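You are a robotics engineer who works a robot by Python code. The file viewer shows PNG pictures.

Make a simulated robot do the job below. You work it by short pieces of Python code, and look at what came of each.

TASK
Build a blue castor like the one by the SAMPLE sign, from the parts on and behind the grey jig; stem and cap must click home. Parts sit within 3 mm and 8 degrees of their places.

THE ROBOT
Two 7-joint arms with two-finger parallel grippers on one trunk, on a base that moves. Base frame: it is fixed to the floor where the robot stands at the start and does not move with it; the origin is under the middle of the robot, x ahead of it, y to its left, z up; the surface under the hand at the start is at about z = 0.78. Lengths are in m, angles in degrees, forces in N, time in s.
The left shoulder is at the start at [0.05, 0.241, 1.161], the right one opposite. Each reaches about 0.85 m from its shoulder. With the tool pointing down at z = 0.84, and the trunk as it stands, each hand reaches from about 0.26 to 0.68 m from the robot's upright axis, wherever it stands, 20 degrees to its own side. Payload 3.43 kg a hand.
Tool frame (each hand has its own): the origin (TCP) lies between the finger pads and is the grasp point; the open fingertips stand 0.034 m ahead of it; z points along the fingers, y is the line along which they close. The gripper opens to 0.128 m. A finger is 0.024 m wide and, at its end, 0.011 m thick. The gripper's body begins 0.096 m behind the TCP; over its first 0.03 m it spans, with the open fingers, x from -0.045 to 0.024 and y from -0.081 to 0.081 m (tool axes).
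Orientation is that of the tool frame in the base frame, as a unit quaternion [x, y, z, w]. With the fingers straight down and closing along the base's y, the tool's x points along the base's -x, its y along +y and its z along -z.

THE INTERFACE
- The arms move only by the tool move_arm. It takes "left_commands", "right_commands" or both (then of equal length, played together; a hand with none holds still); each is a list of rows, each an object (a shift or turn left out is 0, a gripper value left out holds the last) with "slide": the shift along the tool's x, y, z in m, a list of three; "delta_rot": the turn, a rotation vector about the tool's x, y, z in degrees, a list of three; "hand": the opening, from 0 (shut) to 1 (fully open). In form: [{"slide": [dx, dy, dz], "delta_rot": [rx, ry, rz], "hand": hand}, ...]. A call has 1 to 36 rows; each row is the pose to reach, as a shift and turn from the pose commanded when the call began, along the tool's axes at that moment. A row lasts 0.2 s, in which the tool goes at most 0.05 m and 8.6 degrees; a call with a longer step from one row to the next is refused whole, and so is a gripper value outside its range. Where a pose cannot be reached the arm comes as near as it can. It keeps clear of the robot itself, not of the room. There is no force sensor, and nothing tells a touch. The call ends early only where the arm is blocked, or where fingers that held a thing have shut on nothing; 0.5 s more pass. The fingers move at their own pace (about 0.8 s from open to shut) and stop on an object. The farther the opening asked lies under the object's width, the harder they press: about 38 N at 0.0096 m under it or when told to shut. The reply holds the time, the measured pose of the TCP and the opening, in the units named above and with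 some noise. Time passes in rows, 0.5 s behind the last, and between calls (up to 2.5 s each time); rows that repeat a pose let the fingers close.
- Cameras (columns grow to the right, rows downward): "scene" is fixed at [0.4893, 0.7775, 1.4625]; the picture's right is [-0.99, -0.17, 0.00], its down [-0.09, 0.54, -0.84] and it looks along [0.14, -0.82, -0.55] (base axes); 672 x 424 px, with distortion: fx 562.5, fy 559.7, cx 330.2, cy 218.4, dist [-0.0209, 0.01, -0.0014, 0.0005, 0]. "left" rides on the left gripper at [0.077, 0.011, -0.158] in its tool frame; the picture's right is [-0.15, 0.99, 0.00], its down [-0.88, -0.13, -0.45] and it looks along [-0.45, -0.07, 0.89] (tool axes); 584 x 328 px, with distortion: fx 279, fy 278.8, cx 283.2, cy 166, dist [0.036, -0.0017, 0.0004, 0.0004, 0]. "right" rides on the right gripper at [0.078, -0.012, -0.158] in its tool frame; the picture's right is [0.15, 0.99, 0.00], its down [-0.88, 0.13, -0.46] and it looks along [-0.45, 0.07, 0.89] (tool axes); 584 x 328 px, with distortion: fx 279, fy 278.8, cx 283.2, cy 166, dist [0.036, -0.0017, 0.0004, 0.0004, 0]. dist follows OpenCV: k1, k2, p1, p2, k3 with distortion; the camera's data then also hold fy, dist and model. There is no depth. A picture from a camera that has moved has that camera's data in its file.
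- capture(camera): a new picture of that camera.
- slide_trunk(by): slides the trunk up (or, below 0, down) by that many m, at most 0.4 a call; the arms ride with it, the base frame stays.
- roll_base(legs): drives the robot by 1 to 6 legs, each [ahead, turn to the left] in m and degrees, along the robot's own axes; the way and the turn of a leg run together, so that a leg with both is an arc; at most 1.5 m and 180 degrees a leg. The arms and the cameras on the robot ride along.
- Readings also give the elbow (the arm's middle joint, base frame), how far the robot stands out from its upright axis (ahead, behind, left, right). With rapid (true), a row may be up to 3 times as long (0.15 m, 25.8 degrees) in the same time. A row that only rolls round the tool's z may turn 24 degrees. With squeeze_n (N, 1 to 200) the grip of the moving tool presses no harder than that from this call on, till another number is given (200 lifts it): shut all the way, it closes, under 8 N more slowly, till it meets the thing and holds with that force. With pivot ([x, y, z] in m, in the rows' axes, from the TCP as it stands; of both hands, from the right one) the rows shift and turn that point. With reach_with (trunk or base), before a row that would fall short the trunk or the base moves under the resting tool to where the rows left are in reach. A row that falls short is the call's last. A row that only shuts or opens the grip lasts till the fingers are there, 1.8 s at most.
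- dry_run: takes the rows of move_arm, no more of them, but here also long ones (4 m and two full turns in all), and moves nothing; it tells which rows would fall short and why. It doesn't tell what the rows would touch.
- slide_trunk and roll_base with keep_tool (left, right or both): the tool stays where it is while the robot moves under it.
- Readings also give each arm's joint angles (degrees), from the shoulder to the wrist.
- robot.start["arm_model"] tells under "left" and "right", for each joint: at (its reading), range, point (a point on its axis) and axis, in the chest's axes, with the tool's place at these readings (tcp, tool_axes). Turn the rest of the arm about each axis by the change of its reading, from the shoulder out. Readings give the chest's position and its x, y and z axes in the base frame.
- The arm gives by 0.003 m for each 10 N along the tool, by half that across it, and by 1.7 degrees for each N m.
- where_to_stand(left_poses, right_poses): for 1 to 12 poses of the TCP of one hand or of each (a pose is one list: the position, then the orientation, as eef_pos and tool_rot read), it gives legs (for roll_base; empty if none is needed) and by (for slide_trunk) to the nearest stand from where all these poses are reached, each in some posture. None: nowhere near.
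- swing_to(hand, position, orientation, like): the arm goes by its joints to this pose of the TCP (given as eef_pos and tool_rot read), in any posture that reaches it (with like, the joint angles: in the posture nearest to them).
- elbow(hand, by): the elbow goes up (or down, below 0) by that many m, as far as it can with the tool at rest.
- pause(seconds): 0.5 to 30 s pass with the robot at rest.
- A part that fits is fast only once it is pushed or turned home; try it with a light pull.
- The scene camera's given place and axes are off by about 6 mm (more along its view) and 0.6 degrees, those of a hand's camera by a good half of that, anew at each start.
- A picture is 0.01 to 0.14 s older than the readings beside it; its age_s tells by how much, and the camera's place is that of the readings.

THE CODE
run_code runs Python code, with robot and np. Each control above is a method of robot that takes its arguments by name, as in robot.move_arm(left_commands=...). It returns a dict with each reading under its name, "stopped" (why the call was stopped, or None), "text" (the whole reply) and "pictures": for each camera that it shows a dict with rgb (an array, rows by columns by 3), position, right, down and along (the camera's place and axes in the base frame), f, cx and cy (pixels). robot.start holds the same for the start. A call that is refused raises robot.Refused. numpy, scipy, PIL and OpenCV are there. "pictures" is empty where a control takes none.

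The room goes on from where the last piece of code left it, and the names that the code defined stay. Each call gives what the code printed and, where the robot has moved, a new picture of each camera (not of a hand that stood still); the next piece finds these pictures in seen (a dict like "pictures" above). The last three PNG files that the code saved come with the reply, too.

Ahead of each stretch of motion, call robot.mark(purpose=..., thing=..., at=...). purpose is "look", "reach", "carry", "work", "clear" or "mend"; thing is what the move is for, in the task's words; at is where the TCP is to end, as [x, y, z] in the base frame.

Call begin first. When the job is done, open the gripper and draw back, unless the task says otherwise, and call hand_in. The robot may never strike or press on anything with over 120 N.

Request:
begin()

```text
The code runs in /workdir/runs/start0.
time: 0.0
left_eef_pos: [0.2691, 0.1418, 1.1035]
left_tool_rot: [0.0, 1.0, -0.001, -0.001]
left_gripper_width: 0.1282
left_joint angles: [115.2, 42.3, -75.0, 128.8, -54.7, 101.5, -87.2]
left_elbow: [0.2674, 0.4358, 1.2646]
right_eef_pos: [0.4083, -0.1664, 1.1196]
right_tool_rot: [0.001, 1.0, 0.0, 0.0]
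right_gripper_width: 0.1279
right_joint angles: [102.3, 37.3, -69.1, 102.2, -72.9, 115.0, -109.3]
right_elbow: [0.3018, -0.4161, 1.222]
trunk travel left (down, up): [-0.332, 0.069]
robot x, y, heading: [-0.0012, 0.0003, 0.1]
stands out: [0.453, 0.28, 0.5, 0.483]
chest position: [0.0001, 0.0004, 1.1604]
chest axes: [[1.0, 0.0, 0.0], [0.0, 1.0, 0.0], [0.0, 0.0, 1.0]]
at 0 s; pictures: scene, right, left
```

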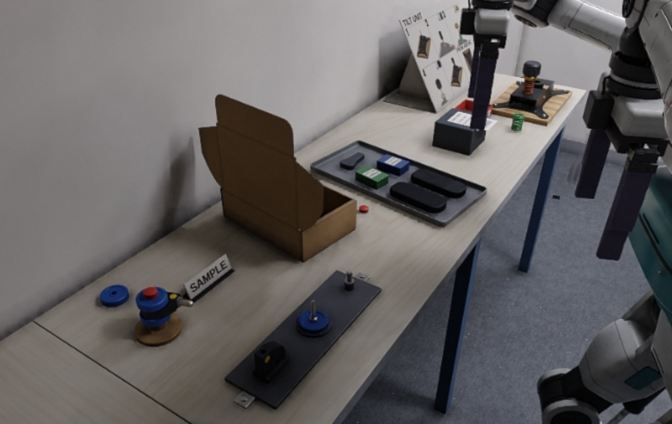

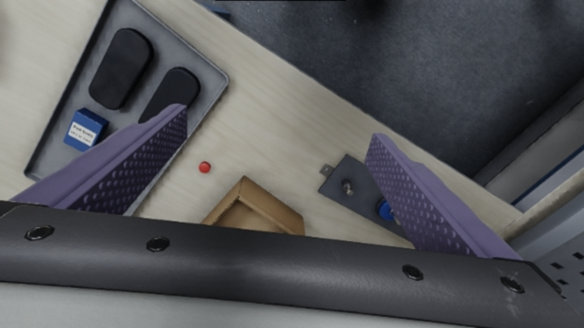

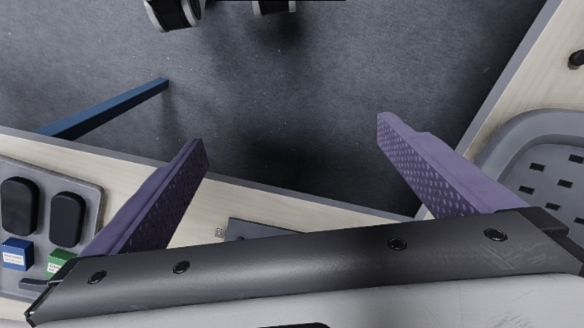

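```python
import numpy as np, cv2
from PIL import Image
print(robot.start.keys())
for k,v in robot.start.items():
    if k not in('pictures','text'): print(k,v)
P=robot.start['pictures']
for k,p in P.items():
    print(k,{a:(b if a!='rgb' else b.shape) for a,b in p.items()})
def crop(p,x0,y0,x1,y1,s,name):
    im=Image.fromarray(p['rgb'][y0:y1,x0:x1]).resize(((x1-x0)*s,(y1-y0)*s),Image.BICUBIC); im.save(name)
crop(P['scene'],80,230,260,360,6,'a.png')
crop(P['scene'],210,250,400,420,6,'b.png')
```

```text
dict_keys(['stopped', 'text', 'time', 'left_eef_pos', 'left_tool_rot', 'left_gripper_width', 'left_joint angles', 'left_elbow', 'right_eef_pos', 'right_tool_rot', 'right_gripper_width', 'right_joint angles', 'right_elbow', 'trunk travel left (down, up)', 'robot x, y, heading', 'stands out', 'chest position', 'chest axes', 'pictures', 'arm_model'])
stopped None
time 0.0
left_eef_pos [0.2691, 0.1418, 1.1035]
left_tool_rot [0.0, 1.0, -0.001, -0.001]
left_gripper_width 0.1282
left_joint angles [115.2, 42.3, -75.0, 128.8, -54.7, 101.5, -87.2]
left_elbow [0.2674, 0.4358, 1.2646]
right_eef_pos [0.4083, -0.1664, 1.1196]
right_tool_rot [0.001, 1.0, 0.0, 0.0]
right_gripper_width 0.1279
right_joint angles [102.3, 37.3, -69.1, 102.2, -72.9, 115.0, -109.3]
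right_elbow [0.3018, -0.4161, 1.222]
trunk travel left (down, up) [-0.332, 0.069]
robot x, y, heading [-0.0012, 0.0003, 0.1]
stands out [0.453, 0.28, 0.5, 0.483]
chest position [0.0001, 0.0004, 1.1604]
chest axes [[1.0, 0.0, 0.0], [0.0, 1.0, 0.0], [0.0, 0.0, 1.0]]
arm_model {'left': {'at': [115.21, 42.31, -75.02, 128.82, -54.69, 101.5, -87.23], 'range': [[-66.0, 170.0], [-23.0, 147.0], [-147.0, 147.0], [2.0, 144.0], [-164.0, 164.0], [-115.0, 115.0], [-172.0, 172.0]], 'point': [[0.05, 0.1767, 0.0], [0.05, 0.2411, 0.0], [0.1122, 0.3037, 0.0293], [0.267, 0.4355, 0.1079], [0.2789, 0.3431, 0.1384], [0.2694, 0.1435, 0.1793], [0.2693, 0.1434, 0.1243]], 'axis': [[0.0, -1.0, 0.0], [-0.4259, 0.0, 0.9048], [-0.6691, -0.6731, -0.315], [0.5688, -0.1911, -0.8], [0.0468, 0.9786, -0.2005], [0.9989, -0.0479, -0.0008], [0.0009, 0.0011, 1.0]], 'slides': [False, False, False, False, False, False, False], 'tcp': [0.2692, 0.1432, -0.0567], 'tool_axes': [[-1.0, -0.0004, 0.0009], [-0.0004, 1.0, -0.0011], [-0.0009, -0.0011, -1.0]]}, 'right': {'at': [102.32, 37.27, -69.1, 102.23, -72.93, 115.0, -109.33], 'range': [[-66.0, 170.0], [-23.0, 147.0], [-147.0, 147.0], [2.0, 144.0], [-164.0, 164.0], [-115.0, 115.0], [-172.0, 172.0]], 'point': [[0.05, -0.1768, 0.0], [0.05, -0.2412, 0.0], [0.1223, -0.2975, 0.0158], [0.3005, -0.414, 0.062], [0.3467, -0.3406, 0.1079], [0.408, -0.1662, 0.1941], [0.408, -0.1662, 0.1391]], 'axis': [[0.0, -1.0, 0.0], [0.2134, 0.0, -0.977], [0.7775, -0.6055, 0.1699], [-0.4105, -0.284, 0.8665], [0.3009, 0.8549, 0.4227], [-0.9434, 0.3317, 0.0007], [-0.0006, 0.0004, -1.0]], 'slides': [False, False, False, False, False, False, False], 'tcp': [0.4079, -0.1661, -0.0419], 'tool_axes': [[-1.0, 0.0009, 0.0006], [0.0009, 1.0, 0.0004], [-0.0006, 0.0004, -1.0]]}}
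scene {'position': array([0.4893, 0.7775, 1.4625]), 'right': array([-0.9851, -0.172 ,  0.    ]), 'down': array([-0.0946,  0.5419, -0.8351]), 'along': array([ 0.1436, -0.8226, -0.5501]), 'f': 562.5, 'cx': 330.2, 'cy': 218.4, 'fy': 559.7, 'dist': array([-0.0209,  0.01  , -0.0014,  0.0005,  0.    ]), 'model': 'radial', 'age_s': 0.042, 'rgb': (424, 672, 3)}
right {'position': array([ 0.3315, -0.1773,  1.2768]), 'right': array([-0.1455,  0.9893,  0.001 ]), 'down': array([0.8812, 0.1291, 0.4547]), 'along': array([ 0.4498,  0.067 , -0.8907]), 'f': 279.0, 'cx': 283.2, 'cy': 166.0, 'fy': 278.8, 'dist': array([ 0.036 , -0.0017,  0.0004,  0.0004,  0.    ]), 'model': 'radial', 'age_s': 0.02, 'rgb': (328, 584, 3)}
left {'position': array([0.1914, 0.1533, 1.2621]), 'right': array([ 1.466e-01,  9.892e-01, -6.000e-04]), 'down': array([ 0.8808, -0.1303,  0.4554]), 'along': array([ 0.4504, -0.0672, -0.8903]), 'f': 279.0, 'cx': 283.2, 'cy': 166.0, 'fy': 278.8, 'dist': array([ 0.036 , -0.0017,  0.0004,  0.0004,  0.    ]), 'model': 'radial', 'age_s': 0.021, 'rgb': (328, 584, 3)}
at 0 s; pictures: a.png, b.png
```

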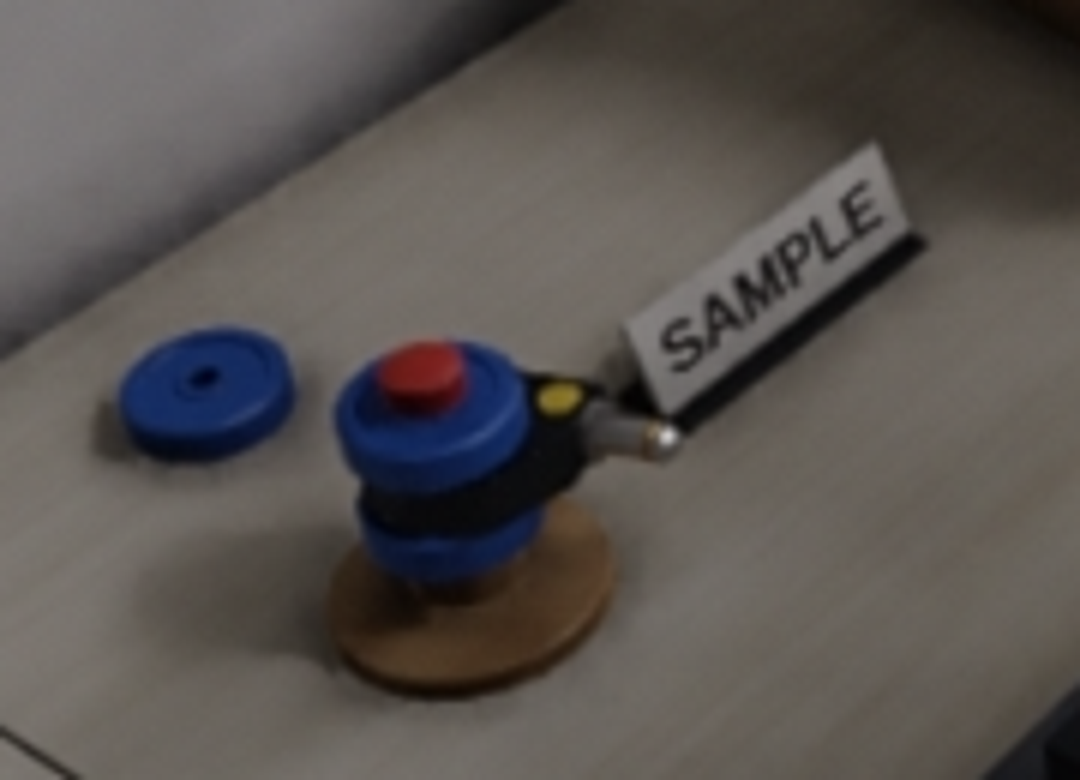

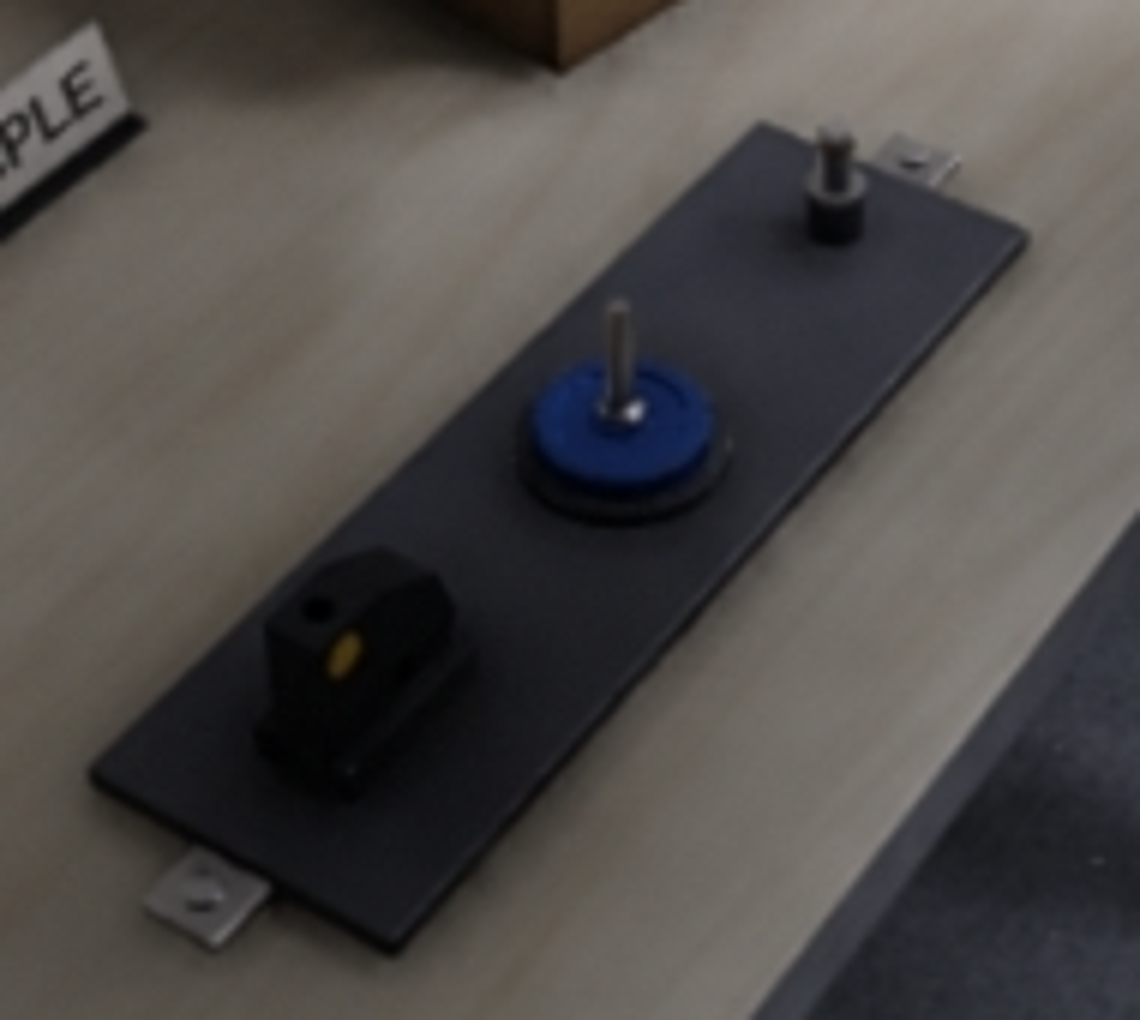

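```python
from scipy.spatial.transform import Rotation as Rot
def Kof(p): return np.array([[p['f'],0,p['cx']],[0,p['fy'],p['cy']],[0,0,1.]])
def Rof(p): return np.array([p['right'],p['down'],p['along']]).T
def ray(p,u,v):
    n=cv2.undistortPoints(np.array([[[u,v]]],float),Kof(p),np.array(p['dist']))[0,0]
    d=Rof(p)@np.array([n[0],n[1],1]); return d/np.linalg.norm(d)
def onz(p,u,v,z):
    d=ray(p,u,v); o=np.array(p['position']); return o+d*(z-o[2])/d[2]
def proj(p,X):
    X=np.atleast_2d(np.array(X,float)); Xc=(X-p['position'])@Rof(p)
    return cv2.projectPoints(Xc,np.zeros(3),np.zeros(3),Kof(p),np.array(p['dist']))[0].reshape(-1,2)
def tri(obs):
    A=np.zeros((3,3));b=np.zeros(3)
    for p,u,v in obs:
        d=ray(p,u,v);M=np.eye(3)-np.outer(d,d);A+=M;b+=M@p['position']
    X=np.linalg.solve(A,b)
    return X,[np.round(proj(p,X)[0]-(u,v),2) for p,u,v in obs]
def avg(cam,n=8):
    ps=[robot.capture(camera=cam)['pictures'][cam] for i in range(n)]
    p=dict(ps[-1]); p['rgbf']=np.mean([q['rgb'].astype(float) for q in ps],0); p['rgb']=p['rgbf'].round().astype(np.uint8)
    for k in('position','right','down','along'): p[k]=np.mean([q[k] for q in ps],0)
    return p
def crop(p,x0,y0,x1,y1,s,name,gamma=1.0,pts=None,grid=True):
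    a=p.get('rgbf',p['rgb']).astype(np.float32)[y0:y1,x0:x1]
    a=255*(a/255)**gamma
    a=np.clip(cv2.resize(a,None,fx=s,fy=s,interpolation=cv2.INTER_CUBIC),0,255).astype(np.uint8).copy()
    if grid:
        st=10 if (x1-x0)<=200 else 50
        for x in range((x0//st+1)*st,x1,st):
            X=int((x-x0+.5)*s); cv2.line(a,(X,0),(X,8),(255,255,0),1); cv2.putText(a,str(x),(X-12,20),0,.4,(255,255,0),1)
        for y in range((y0//st+1)*st,y1,st):
            Y=int((y-y0+.5)*s); cv2.line(a,(0,Y),(8,Y),(255,255,0),1); cv2.putText(a,str(y),(10,Y+4),0,.4,(255,255,0),1)
    if pts is not None:
        for u,v in pts: cv2.circle(a,(int((u-x0+.5)*s),int((v-y0+.5)*s)),1,(0,255,0),-1)
    Image.fromarray(a).save(name)
np.set_printoptions(precision=4,suppress=True)
r=robot.capture(camera='scene'); print(r['text'])
S0=avg('scene',12); R0=avg('right',8); L0=avg('left',8)
crop(S0,235,325,305,395,14,'a.png',0.5)
crop(S0,285,255,385,350,11,'b.png',0.6)
crop(S0,120,270,210,355,12,'c.png',0.6)
for n,(u,v) in dict(jigA=(225,379),jigB=(276,408),jigC=(381,289),jigD=(337,270),wheel=(114,296),cap=(364,210),sample=(158,330),axle=(313,324),stem=(349,288),body=(269,370)).items():
    print(n,onz(S0,u,v,.78))
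print(tri([(S0,363.5,208),(R0,204.5,167)]))
print(robot.capture(camera='scene')['time'])
```

```text
taken
jigA [0.7493 0.23   0.78  ]
jigB [0.6585 0.2689 0.78  ]
jigC [ 0.5337 -0.0239  0.78  ]
jigD [ 0.6231 -0.0656  0.78  ]
wheel [1.0122 0.0806 0.78  ]
cap [ 0.5983 -0.2903  0.78  ]
sample [0.8959 0.1484 0.78  ]
axle [0.6396 0.0882 0.78  ]
stem [ 0.5925 -0.0165  0.78  ]
body [0.6873 0.2007 0.78  ]
(array([ 0.6018, -0.293 ,  0.7851]), [array([-0.82, -0.67]), array([ 0.49, -1.14])])
Traceback (most recent call last):
  File "code2", line 46, in <module>
    print(robot.capture(camera='scene')['time'])
          ~~~~~~~~~~~~~~~~~~~~~~~~~~~~~^^^^^^^^
KeyError: 'time'
at 0 s; pictures: a.png, b.png, c.png
```

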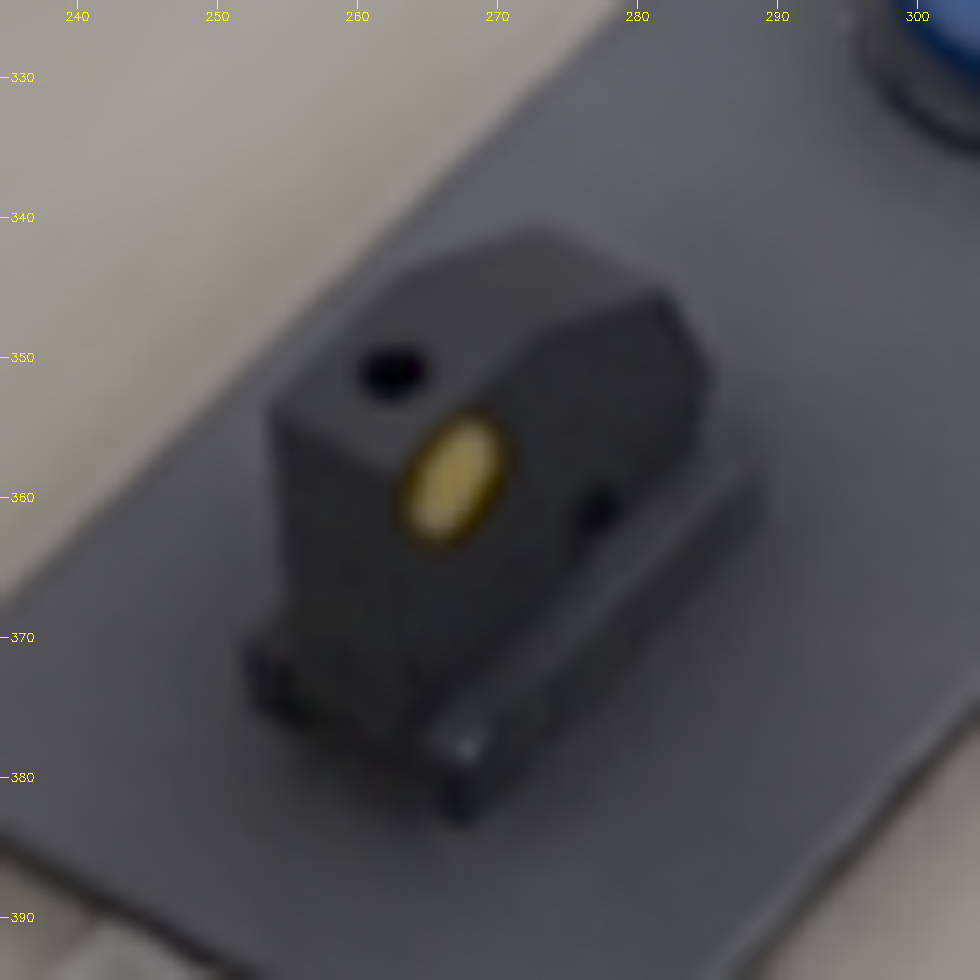

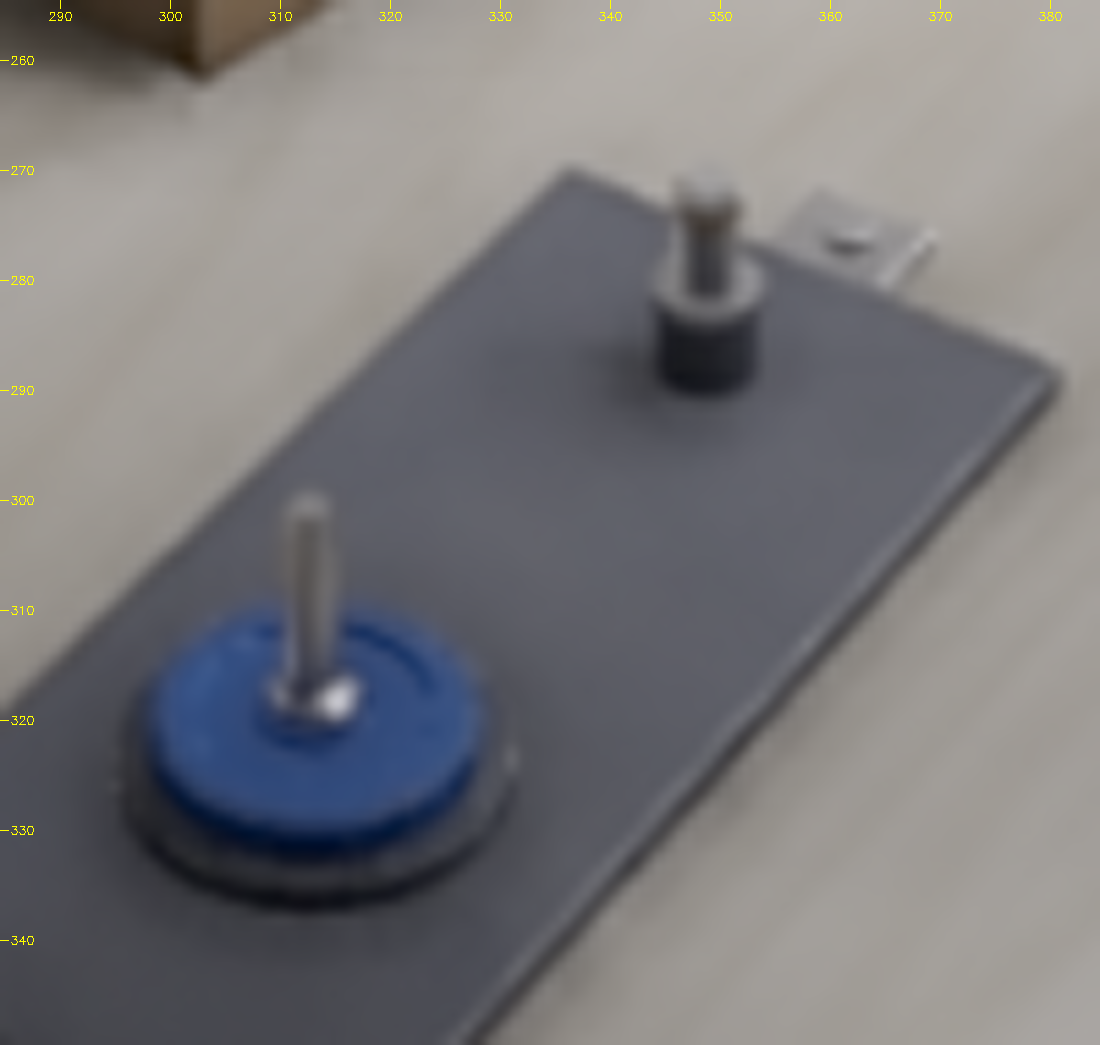

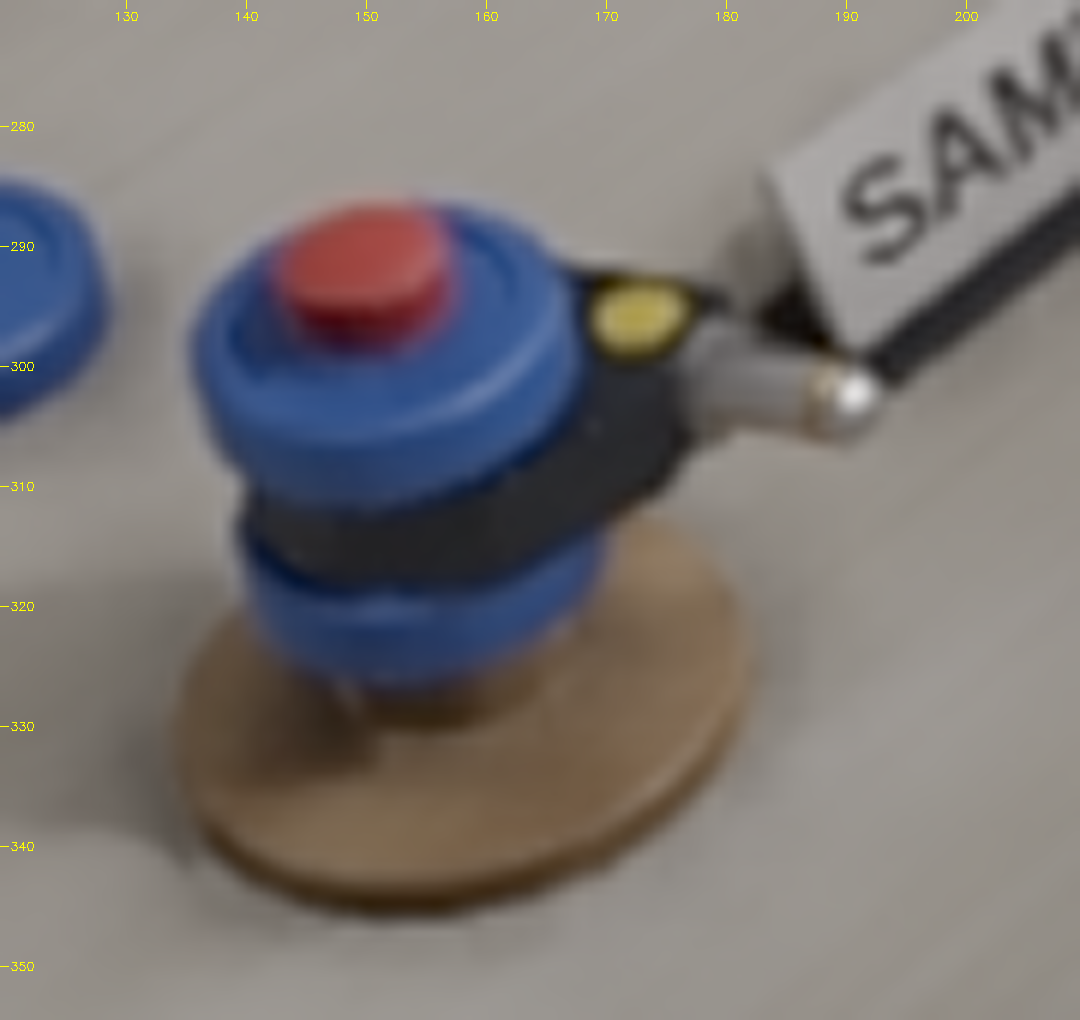

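```python
def topview(p,z,x0,x1,y0,y1,res):
    xs=np.arange(x1,x0,-res); ys=np.arange(y1,y0,-res)
    X,Y=np.meshgrid(xs,ys,indexing='ij')
    pts=np.stack([X.ravel(),Y.ravel(),np.full(X.size,z)],1)
    Xc=(pts-p['position'])@Rof(p)
    n=Xc[:,:2]/np.maximum(Xc[:,2:],1e-3); r2=(n**2).sum(1,keepdims=True); d=p['dist']
    nd=n*(1+d[0]*r2+d[1]*r2**2)+np.hstack([2*d[2]*n[:,:1]*n[:,1:]+d[3]*(r2+2*n[:,:1]**2), d[2]*(r2+2*n[:,1:]**2)+2*d[3]*n[:,:1]*n[:,1:]])
    uv=nd*[p['f'],p['fy']]+[p['cx'],p['cy']]
    uv[(Xc[:,2]<0.01)|(r2[:,0]>3)]=-100
    m=uv.reshape(X.shape+(2,)).astype(np.float32)
    return cv2.remap(p.get('rgbf',p['rgb']).astype(np.float32),m[...,0],m[...,1],cv2.INTER_CUBIC).clip(0,255)
ims=[]
for p in (S0,L0,R0):
    a=topview(p,.78,-.2,1.3,-.8,.9,.003).astype(np.uint8).copy()
    for x in np.arange(-.2,1.3,.2):
        cv2.line(a,(0,int((1.3-x)/.003)),(1000,int((1.3-x)/.003)),(255,255,0),1);cv2.putText(a,'%.1f'%x,(0,int((1.3-x)/.003)),0,.4,(0,255,0))
    for y in np.arange(-.8,.9,.2):
        cv2.line(a,(int((.9-y)/.003),0),(int((.9-y)/.003),1000),(255,255,0),1);cv2.putText(a,'%.1f'%y,(int((.9-y)/.003),12),0,.4,(0,255,0))
    ims.append(a)
Image.fromarray(np.hstack(ims)).save('a.png')
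crop(L0,0,0,584,328,2,'b.png',.7);crop(R0,0,0,584,328,2,'c.png',.7)
for uv in [(335,420),(480,228),(585,92)]: print('edge',onz(S0,*uv,.78))
for uv in [(0,338),(200,212),(380,100)]: print('back',onz(S0,*uv,.78))
for uv in [(440,412),(523,271)]: print('leg',onz(S0,*uv,0))
for uv in [(0,127),(413,217),(548,0)]: print('L',onz(L0,*uv,.78))
for uv in [(166,84),(175,30),(275,12)]: print('L floor',onz(L0,*uv,0))
```

```text
edge [0.5702 0.2745 0.78  ]
edge [ 0.3434 -0.2611  0.78  ]
edge [-0.045  -1.1567  0.78  ]
back [1.1492 0.2134 0.78  ]
back [ 0.9602 -0.2185  0.78  ]
back [ 0.6289 -0.9633  0.78  ]
leg [ 0.3462 -0.3852  0.    ]
leg [ 0.0155 -1.1538  0.    ]
L [ 0.286  -0.3645  0.78  ]
L [0.5956 0.3711 0.78  ]
L [0.2246 0.5342 0.78  ]
L floor [ 0.3548 -0.3912  0.    ]
L floor [ 0.1571 -0.2828 -0.    ]
L floor [0.152  0.1258 0.    ]
at 0 s; pictures: a.png, b.png, c.png
```

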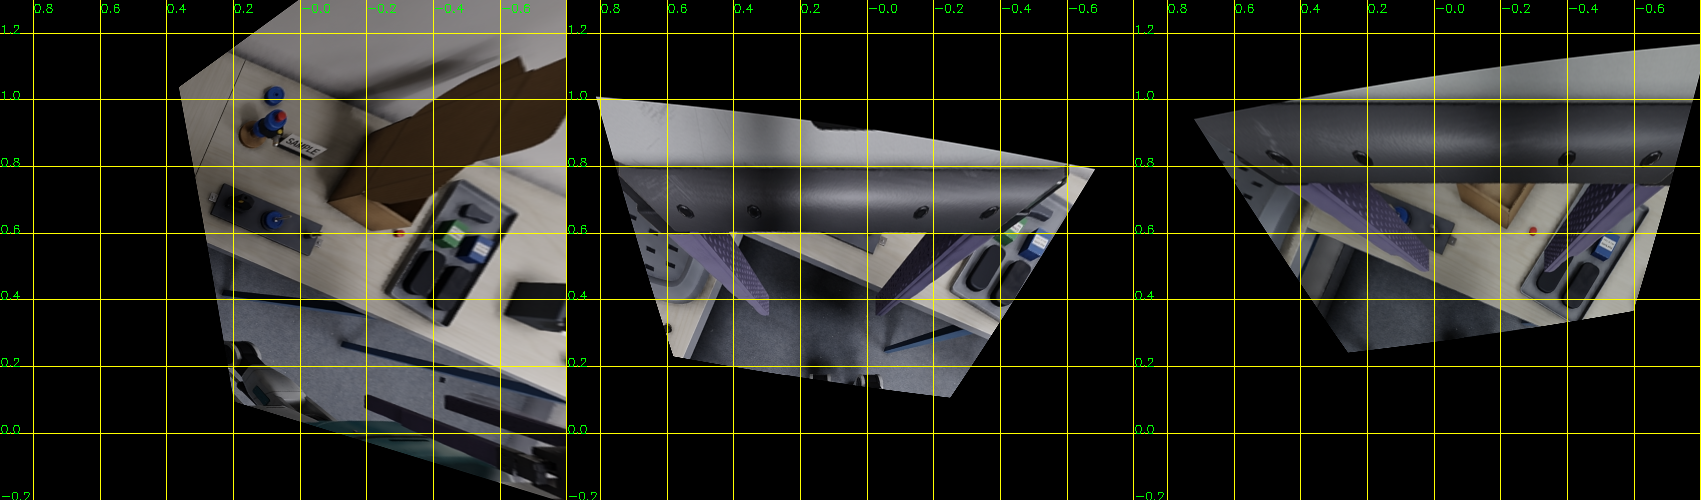

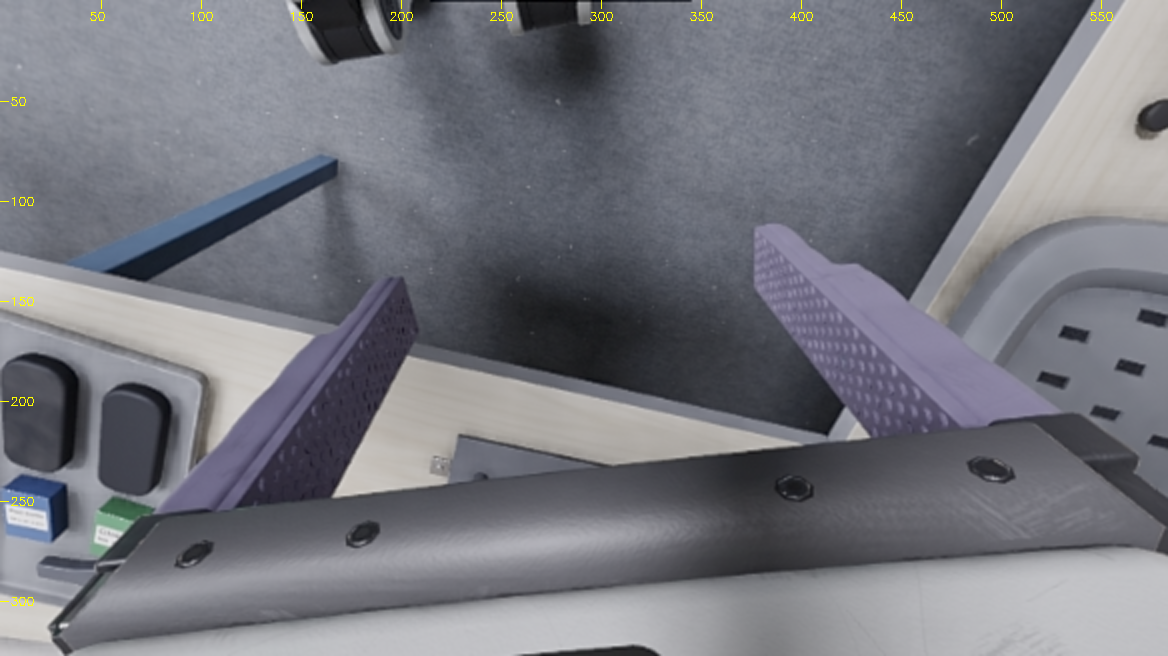

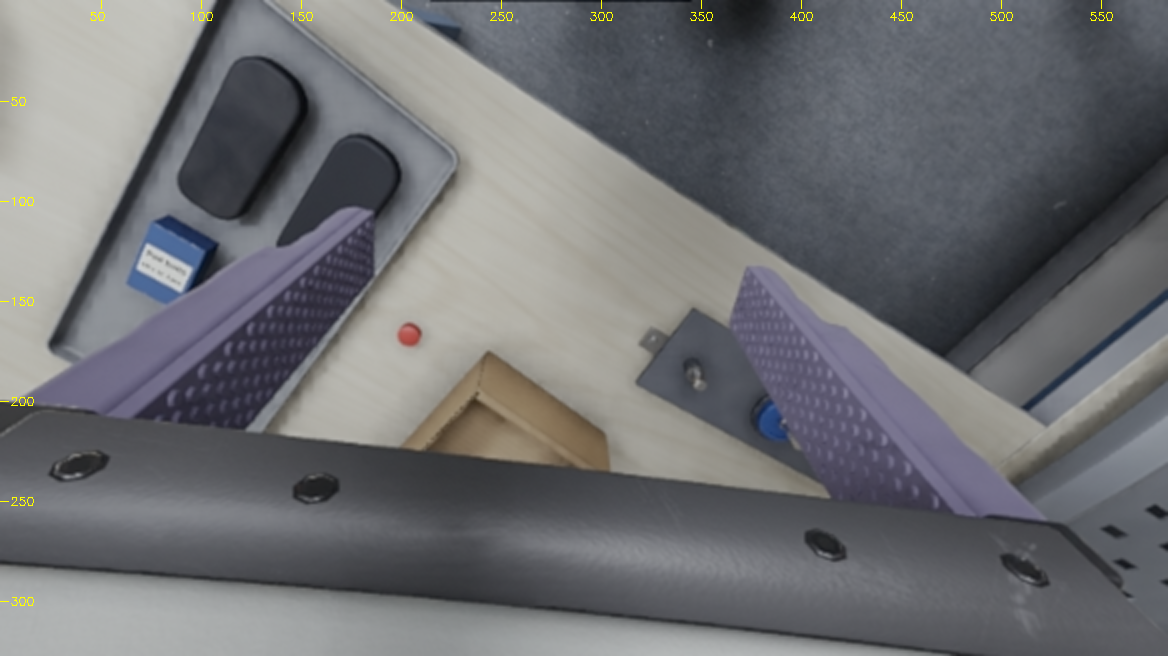

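```python
ps=[robot.capture(camera='left')['pictures']['left'] for i in range(5)]
for q in ps: print(q['position'],q['along'],q['age_s'])
def ony(p,u,v,y):
    d=ray(p,u,v); o=np.array(p['position']); return o+d*(y-o[1])/d[1]
crop(S0,500,0,672,424,3,'a.png',.6)
for uv in [(632,235),(660,300),(600,330),(580,365),(538,390)]:
    print(uv,[ony(S0,*uv,y) for y in(0,.07,.135)])
# sample stem direction
for z in(.82,.83,.84):
    a=onz(S0,177,301.5,z);b=onz(S0,190.5,302.7,z);print(a,b,np.degrees(np.arctan2(*(b-a)[1::-1])),np.linalg.norm(b-a))
print(tri([(S0,336.3,269.8),(R0,318,191)]),tri([(S0,381,288),(R0,346.5,154.5),(L0,228.5,218)]),tri([(S0,362,276),(R0,326,170),(L0,219,232)]))
crop(R0,300,140,420,240,9,'b.png',.7)
crop(S0,90,270,140,320,16,'c.png',.7)
```

```text
[0.1914 0.1533 1.2621] [ 0.4504 -0.0672 -0.8903] 0.021
[0.1914 0.1533 1.2621] [ 0.4504 -0.0672 -0.8903] 0.021
[0.1914 0.1533 1.2621] [ 0.4504 -0.0672 -0.8903] 0.021
[0.1914 0.1533 1.2621] [ 0.4504 -0.0672 -0.8903] 0.021
[0.1914 0.1533 1.2621] [ 0.4504 -0.0672 -0.8903] 0.021
(632, 235) [array([ 0.1518, -0.    ,  0.9649]), array([0.1822, 0.07  , 1.0097]), array([0.2104, 0.135 , 1.0513])]
(660, 300) [array([0.0737, 0.    , 0.8427]), array([0.1111, 0.07  , 0.8985]), array([0.1458, 0.135 , 0.9503])]
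(600, 330) [array([0.1476, 0.    , 0.762 ]), array([0.1784, 0.07  , 0.8251]), array([0.2069, 0.135 , 0.8836])]
(580, 365) [array([0.1594, 0.    , 0.6708]), array([0.1891, 0.07  , 0.7421]), array([0.2167, 0.135 , 0.8083])]
(538, 390) [array([0.2178, 0.    , 0.5895]), array([0.2423, 0.07  , 0.6681]), array([0.265 , 0.135 , 0.7411])]
[0.8689 0.1156 0.82  ] [0.8452 0.1145 0.82  ] -177.22434860737062 0.0237823259885774
[0.863  0.1259 0.83  ] [0.8396 0.1248 0.83  ] -177.22434860737053 0.023412173054903247
[0.8571 0.1362 0.84  ] [0.8341 0.1351 0.84  ] -177.22434860737073 0.023042020121228753
(array([ 0.6249, -0.0604,  0.7855]), [array([-0.63, -0.45]), array([ 0.24, -0.7 ])]) (array([ 0.5365, -0.0194,  0.785 ]), [array([-1.6 ,  0.35]), array([ 1.8 , -0.17]), array([-1.99, -0.42])]) (array([ 0.5754, -0.0509,  0.7818]), [array([-1.46,  0.73]), array([ 1.71, -0.9 ]), array([-2.08,  0.6 ])])
at 0 s; pictures: a.png, b.png, c.png
```

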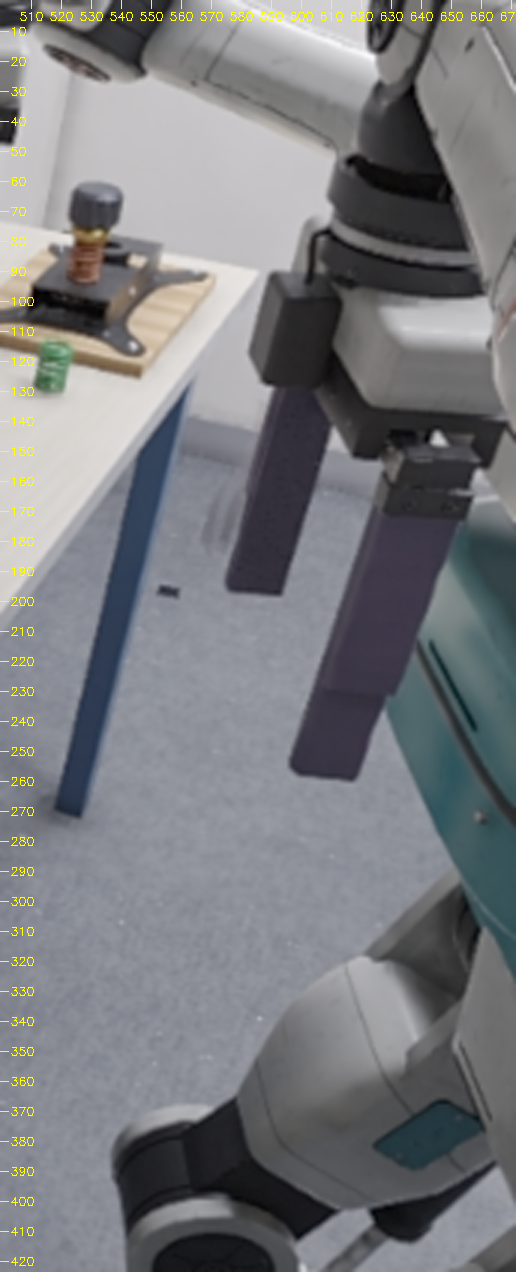

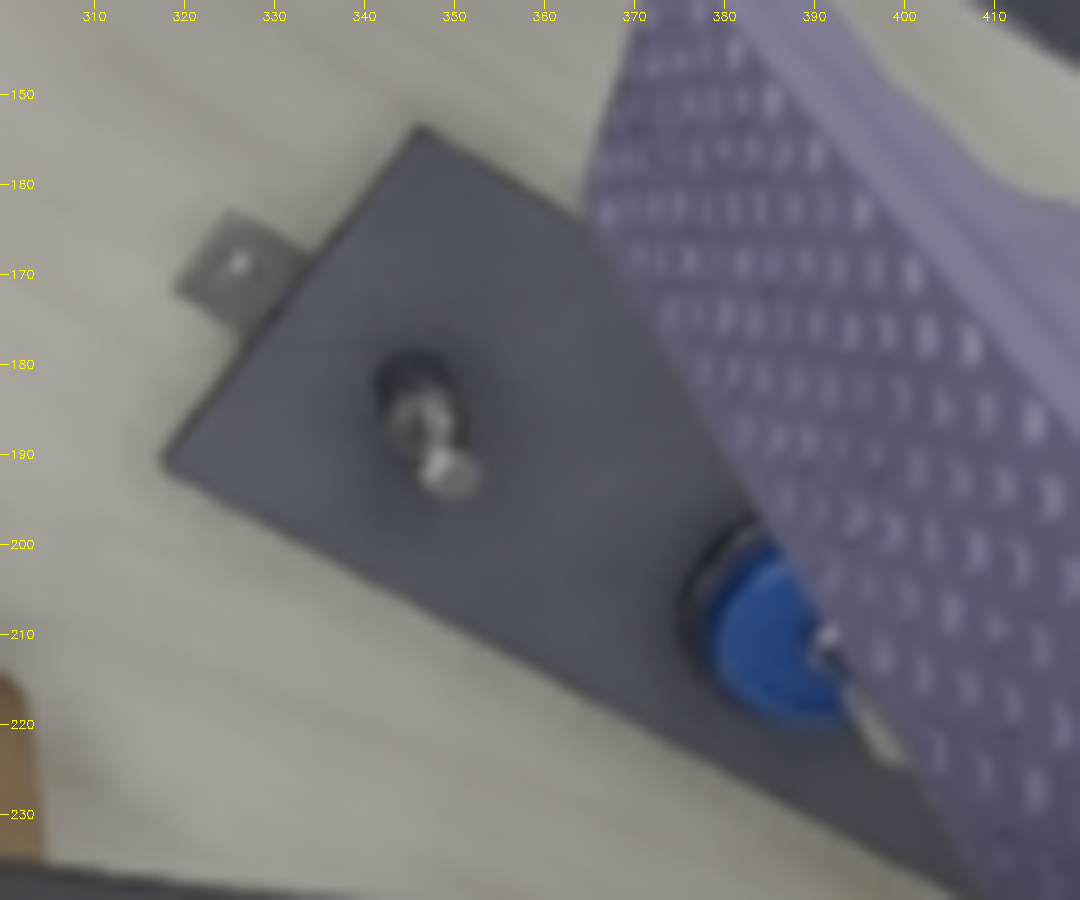

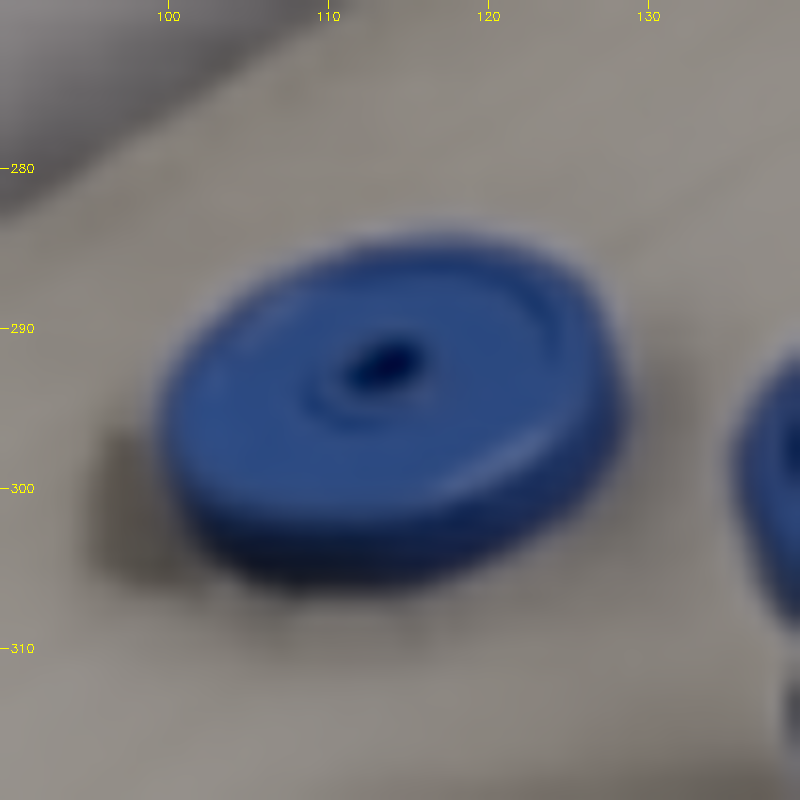

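```python
from scipy.optimize import least_squares
AM=robot.start['arm_model']
def fk(hand,q):
    m=AM[hand]; R=np.eye(3); p=np.zeros(3); pts=[]
    for i in range(7):
        a=np.array(m['axis'][i]);a/=np.linalg.norm(a); c=np.array(m['point'][i])
        pts.append(R@c+p)
        Ri=Rot.from_rotvec(a*np.radians(q[i]-m['at'][i])).as_matrix()
        p=p+R@(c-Ri@c); R=R@Ri
    return R@np.array(m['tcp'])+p, R@np.array(m['tool_axes']).T, pts
def Rz(a): return Rot.from_euler('z',a,degrees=True).as_matrix()
def Ry(a): return Rot.from_euler('y',a,degrees=True).as_matrix()
RD=np.diag([-1.,1,-1])
def ori(az,tilt=0,roll=0): return Rz(az)@Ry(-tilt)@RD@Rz(roll)
def ik(hand,P,R,stand,q0):
    c=np.array([stand[0],stand[1],stand[3]]);H=Rz(stand[2]); Pl=H.T@(P-c); Rl=H.T@R
    rg=np.array(AM[hand]['range'])
    def f(q):
        p,Rq,_=fk(hand,q); return np.r_[(p-Pl)*1000,np.degrees(Rot.from_matrix(Rq@Rl.T).as_rotvec())*3,(q-q0)*.004]
    s=least_squares(f,np.clip(q0,rg[:,0]+.1,rg[:,1]-.1),bounds=(rg[:,0],rg[:,1]))
    pts=fk(hand,s.x)[2]
    return s.x,np.linalg.norm(s.fun[:6]),pts[3],pts[5]
TH=-23.1
nn=Rz(TH)[:,0]; tt=Rz(TH)[:,1]; zz=np.array([0,0,1.])
def W(n,t,z): return nn*n+tt*t+zz*z
def NT(X): return np.array([X@nn,X@tt,X[2]])
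def tip(P,R): return (np.array(P)-R[:,2]*.03,R)
Lp={'stem':tip(W(.552,.222,.81),ori(TH)),'hole':tip(W(.555,.47,.84),ori(TH)),'body':tip(W(.555,.455,.812),ori(TH,45)),
 'mid':tip(W(.555,.40,.9),ori(TH+13,45,-90)),'place':tip(W(.555,.335,.81),ori(3,45,180)),'wheel':tip(W(.9,.47,.788),ori(TH,25,180)),'wplace':tip(W(.555,.335,.83),ori(TH,25,180))}
Rp={'cap':tip(W(.667,-.036,.786),ori(TH)),'cplace':tip(W(.555,.335,.84),ori(TH))}
for n0,t0,h in[(.19,.17,TH),(.18,.12,-15),(.2,.1,-10)]:
    st=list(W(n0,t0,0)[:2])+[h,1.16]; print('stand',np.round(st,3))
    for hand,ps in(('left',Lp),('right',Rp)):
        q=np.array(AM[hand]['at'])
        for k,(P_,R_) in ps.items():
            q,e,el,wr=ik(hand,P_,R_,st,q); print(' ',k,np.round(q),round(e,1),'elbow',el.round(2),'wrist',wr.round(2))
def pl(P,R): return list(map(float,P))+list(map(float,Rot.from_matrix(R).as_quat()))
print(robot.where_to_stand(left_poses=[pl(*v) for v in Lp.values()],right_poses=[pl(*v) for v in Rp.values()])['text'])
```

```text
stand [  0.241   0.082 -23.1     1.16 ]
  stem [  87.   23. -102.  112.  -98.   79.  -90.] 0.0 elbow [ 0.34  0.35 -0.02] wrist [ 0.36  0.05 -0.08]
  hole [  91.   70. -103.  123.  -96.   80. -126.] 0.0 elbow [ 0.17  0.53 -0.  ] wrist [ 0.36  0.3  -0.05]
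  body [ -35.   17.   10.  144. -164.   63. -172.] 16.8 elbow [-0.11  0.33 -0.25] wrist [ 0.18  0.3  -0.17]
  mid [ -47.  -23.    2.  144. -164.   30. -117.] 93.2 elbow [-0.14  0.12 -0.21] wrist [ 0.14  0.22 -0.21]
  place [ -51.  -23.   -2.  142. -164.   36.  -19.] 89.8 elbow [-0.16  0.12 -0.19] wrist [ 0.13  0.2  -0.22]
  wheel [  51.   12.  -11.   52. -164.   77.    1.] 0.0 elbow [ 0.3   0.3  -0.17] wrist [ 0.6   0.3  -0.13]
  wplace [  15.   29.  -38.  143. -163.  115.   52.] 0.0 elbow [ 0.14  0.38 -0.26] wrist [ 0.25  0.17 -0.09]
  cap [  74.   42.  -88.   95. -102.   83. -126.] 0.0 elbow [ 0.29 -0.43 -0.07] wrist [ 0.48 -0.21 -0.11]
  cplace [  78.  -16.  -88.   72. -102.   92.  -92.] 0.0 elbow [ 0.34 -0.13 -0.06] wrist [ 0.36  0.16 -0.05]
stand [  0.213   0.04  -15.      1.16 ]
  stem [  87.   22. -103.  107.  -97.   78. -102.] 0.0 elbow [ 0.34  0.34 -0.02] wrist [ 0.38  0.05 -0.08]
  hole [  92.   62. -103.  111.  -93.   80. -139.] 0.0 elbow [0.21 0.5  0.  ] wrist [ 0.42  0.29 -0.05]
  body [ -21.   62.  -11.  139. -164.   56. -132.] 0.0 elbow [ 0.01  0.51 -0.15] wrist [ 0.23  0.31 -0.16]
  mid [ 127.   34. -147.  144. -139.   67.   37.] 29.2 elbow [0.27 0.41 0.14] wrist [ 0.26  0.19 -0.06]
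  place [  79.   27. -120.  134. -155.  105.  134.] 0.0 elbow [ 0.33  0.37 -0.06] wrist [ 0.22  0.1  -0.16]
  wheel [  76.    5.  -73.    8. -105.   53.   -8.] 2.7 elbow [ 0.35  0.25 -0.07] wrist [ 0.65  0.26 -0.13]
  wplace [  53.   50.  -72.  136. -138.   90.   71.] 0.0 elbow [ 0.22  0.47 -0.12] wrist [ 0.29  0.18 -0.09]
  cap [  73.   46.  -87.  100. -103.   83. -118.] 0.0 elbow [ 0.27 -0.45 -0.06] wrist [ 0.46 -0.22 -0.11]
  cplace [  79.  -17.  -87.   65. -102.   91.  -91.] 0.0 elbow [ 0.34 -0.13 -0.06] wrist [ 0.4   0.16 -0.05]
stand [  0.223   0.014 -10.      1.16 ]
  stem [  87.   21. -103.  109.  -97.   78. -104.] 0.0 elbow [ 0.35  0.33 -0.02] wrist [ 0.37  0.04 -0.08]
  hole [  92.   59. -103.  109.  -93.   79. -142.] 0.0 elbow [0.23 0.5  0.  ] wrist [ 0.43  0.28 -0.05]
  body [  -7.   73.  -27.  137. -164.   50. -123.] 0.0 elbow [ 0.05  0.53 -0.1 ] wrist [ 0.24  0.31 -0.16]
  mid [ 127.   38. -147.  144. -143.   64.   31.] 28.5 elbow [0.26 0.42 0.14] wrist [ 0.26  0.2  -0.06]
  place [  76.   29. -119.  135. -160.  104.  128.] 0.0 elbow [ 0.32  0.37 -0.07] wrist [ 0.22  0.11 -0.16]
  wheel [  76.    2.  -73.    8. -104.   52.  -10.] 6.1 elbow [ 0.35  0.23 -0.07] wrist [ 0.65  0.23 -0.13]
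  wplace [  53.   50.  -72.  136. -138.   89.   66.] 0.0 elbow [ 0.22  0.47 -0.13] wrist [ 0.29  0.17 -0.09]
  cap [  72.   53.  -88.  108. -104.   82. -110.] 0.0 elbow [ 0.24 -0.48 -0.06] wrist [ 0.42 -0.24 -0.11]
  cplace [  78.  -14.  -87.   69. -103.   92.  -85.] 0.0 elbow [ 0.34 -0.15 -0.06] wrist [ 0.4   0.15 -0.05]
legs: None
by: None
at 0 s; pictures: scene
```

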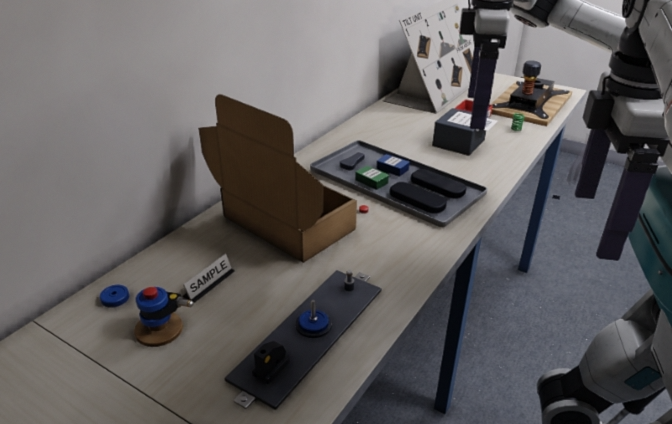

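```python
print('frame diff',np.abs(ps0[0]['rgb'].astype(int)-ps0[1]['rgb']).mean() if (ps0:=[robot.capture(camera='left')['pictures']['left'] for i in range(2)]) else 0)
from scipy.spatial.transform import Slerp
def pose(r,h): return np.array(r[h+'_eef_pos']),Rot.from_quat(r[h+'_tool_rot']).as_matrix()
CMD={h:pose(robot.start,h) for h in('left','right')}
def row(c,P,R,g=None):
    d={'slide':[float(x) for x in c[1].T@(P-c[0])],'delta_rot':[float(x) for x in np.degrees(Rot.from_matrix(c[1].T@R).as_rotvec())]}
    if g is not None: d['hand']=float(np.clip(g,0,1))
    return d
def dry_at(st,hand,poses):
    H=Rz(st[2]);c=np.array([st[0],st[1],0])
    rows=[row(CMD[hand],H.T@(P-c),H.T@R) for P,R in poses]
    return robot.dry_run(**{hand+'_commands':rows})['text']
up=lambda pr,h:(pr[0]+zz*h,pr[1])
seq=[up(Lp['stem'],.06),Lp['stem'],up(Lp['stem'],.06),up(Lp['hole'],.04),Lp['hole'],up(Lp['body'],.03),Lp['body'],up(Lp['body'],.05),Lp['mid'],up(Lp['place'],.06),Lp['place']]
for st in[(.13,0,0),(.159,.014,10)]:
    print(st,dry_at(st,'left',seq))
    for sgn in(-90,90):
      q=np.array(AM['left']['at'])
      seq2=list(seq);seq2[8]=tip(W(.555,.40,.9),ori(TH+13,45,sgn))
      if sgn==90: print(dry_at(st,'left',seq2))
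      for P_,R_ in seq2:
        q,e,el,wr=ik('left',P_,R_,list(st)+[1.16],q)
        if sgn==-90: print(' ',np.round(q),round(e,1),'elbow',el.round(2),'wrist',wr.round(2))
```

```text
frame diff 10.322994974384676
(0.13, 0, 0) left hand would fall short: row 10, 11 (row 10: joint 3, 7 at its end (1 is at the shoulder); short by 0.022 m and 77.0 degrees; another posture of the arm reaches the last pose; with reach_with the robot looks for a place from which the rows are in reach)
  [  93.    8.  -98.   82.  -86.   83. -130.] 0.0 elbow [0.36 0.27 0.01] wrist [ 0.46 -0.01 -0.02]
  [  87.    7. -102.   80.  -90.   77. -130.] 0.0 elbow [ 0.36  0.26 -0.02] wrist [ 0.46 -0.01 -0.08]
  [  93.    8.  -98.   82.  -86.   83. -130.] 0.0 elbow [0.36 0.27 0.01] wrist [ 0.46 -0.01 -0.02]
  [  94.   32.  -99.   72.  -85.   84. -163.] 0.0 elbow [0.32 0.39 0.01] wrist [ 0.56  0.21 -0.01]
  [  90.   32. -100.   72.  -87.   80. -164.] 0.0 elbow [ 0.32  0.39 -0.  ] wrist [ 0.56  0.21 -0.05]
  [  67.   61.  -88.  115. -141.   43. -130.] 0.0 elbow [ 0.2   0.5  -0.06] wrist [ 0.39  0.27 -0.13]
  [  64.   60.  -89.  112. -146.   40. -128.] 0.0 elbow [ 0.2   0.5  -0.08] wrist [ 0.39  0.27 -0.16]
  [  70.   62.  -87.  116. -138.   45. -132.] 0.0 elbow [ 0.2   0.51 -0.06] wrist [ 0.39  0.27 -0.11]
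  [  51.   46.  -61.  125. -151.   80.  -32.] 0.0 elbow [ 0.23  0.45 -0.14] wrist [ 0.35  0.18 -0.07]
  [  54.   29.  -74.  121. -164.   98.   79.] 0.0 elbow [ 0.28  0.37 -0.16] wrist [ 0.32  0.08 -0.1 ]
  [  62.   30.  -93.  116. -164.   88.   94.] 0.0 elbow [ 0.3   0.38 -0.13] wrist [ 0.32  0.08 -0.16]
left hand would fall short: row 10, 11 (row 10: joint 3, 7 at its end (1 is at the shoulder); short by 0.049 m and 60.0 degrees; another posture of the arm reaches the last pose; with reach_with the robot looks for a place from which the rows are in reach)
(0.159, 0.014, 10) left hand would fall short: row 1, 2, 3, 4 (row 1: the arm would meet the other arm; short by 0.077 m and 7.0 degrees; another posture of the arm reaches the last pose; with reach_with the robot looks for a place from which the rows are in reach)
  [  93.   -6.  -99.   75.  -84.   82. -133.] 0.0 elbow [0.36 0.19 0.02] wrist [ 0.42 -0.1  -0.02]
  [  88.   -7. -103.   73.  -88.   77. -133.] 0.0 elbow [ 0.35  0.18 -0.02] wrist [ 0.42 -0.1  -0.08]
  [  93.   -6.  -99.   75.  -84.   82. -133.] 0.0 elbow [0.36 0.19 0.02] wrist [ 0.42 -0.1  -0.02]
  [  94.   18.  -99.   67.  -84.   84. -164.] 0.0 elbow [0.35 0.32 0.02] wrist [ 0.56  0.1  -0.01]
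  [  90.   17. -101.   66.  -86.   80. -164.] 0.0 elbow [ 0.35  0.31 -0.  ] wrist [ 0.56  0.1  -0.05]
  [  66.   48.  -86.  112. -141.   47. -134.] 0.0 elbow [ 0.26  0.46 -0.09] wrist [ 0.4   0.19 -0.13]
  [  63.   47.  -87.  110. -145.   45. -133.] 0.0 elbow [ 0.25  0.45 -0.1 ] wrist [ 0.4   0.19 -0.16]
  [  69.   48.  -85.  114. -138.   49. -135.] 0.0 elbow [ 0.26  0.46 -0.08] wrist [ 0.4   0.19 -0.11]
  [  45.   28.  -56.  122. -156.   86.  -42.] 0.0 elbow [ 0.26  0.37 -0.19] wrist [ 0.35  0.11 -0.07]
  [  57.   16.  -80.  117. -164.   97.   79.] 0.0 elbow [ 0.31  0.31 -0.16] wrist [ 0.3   0.01 -0.1 ]
  [  63.   17.  -96.  112. -164.   88.   91.] 0.0 elbow [ 0.32  0.31 -0.14] wrist [ 0.3   0.01 -0.16]
left hand would fall short: row 1, 2, 3, 4 (row 1: the arm would meet the other arm; short by 0.077 m and 7.0 degrees; another posture of the arm reaches the last pose; with reach_with the robot looks for a place from which the rows are in reach)
at 0 s; pictures: scene
```

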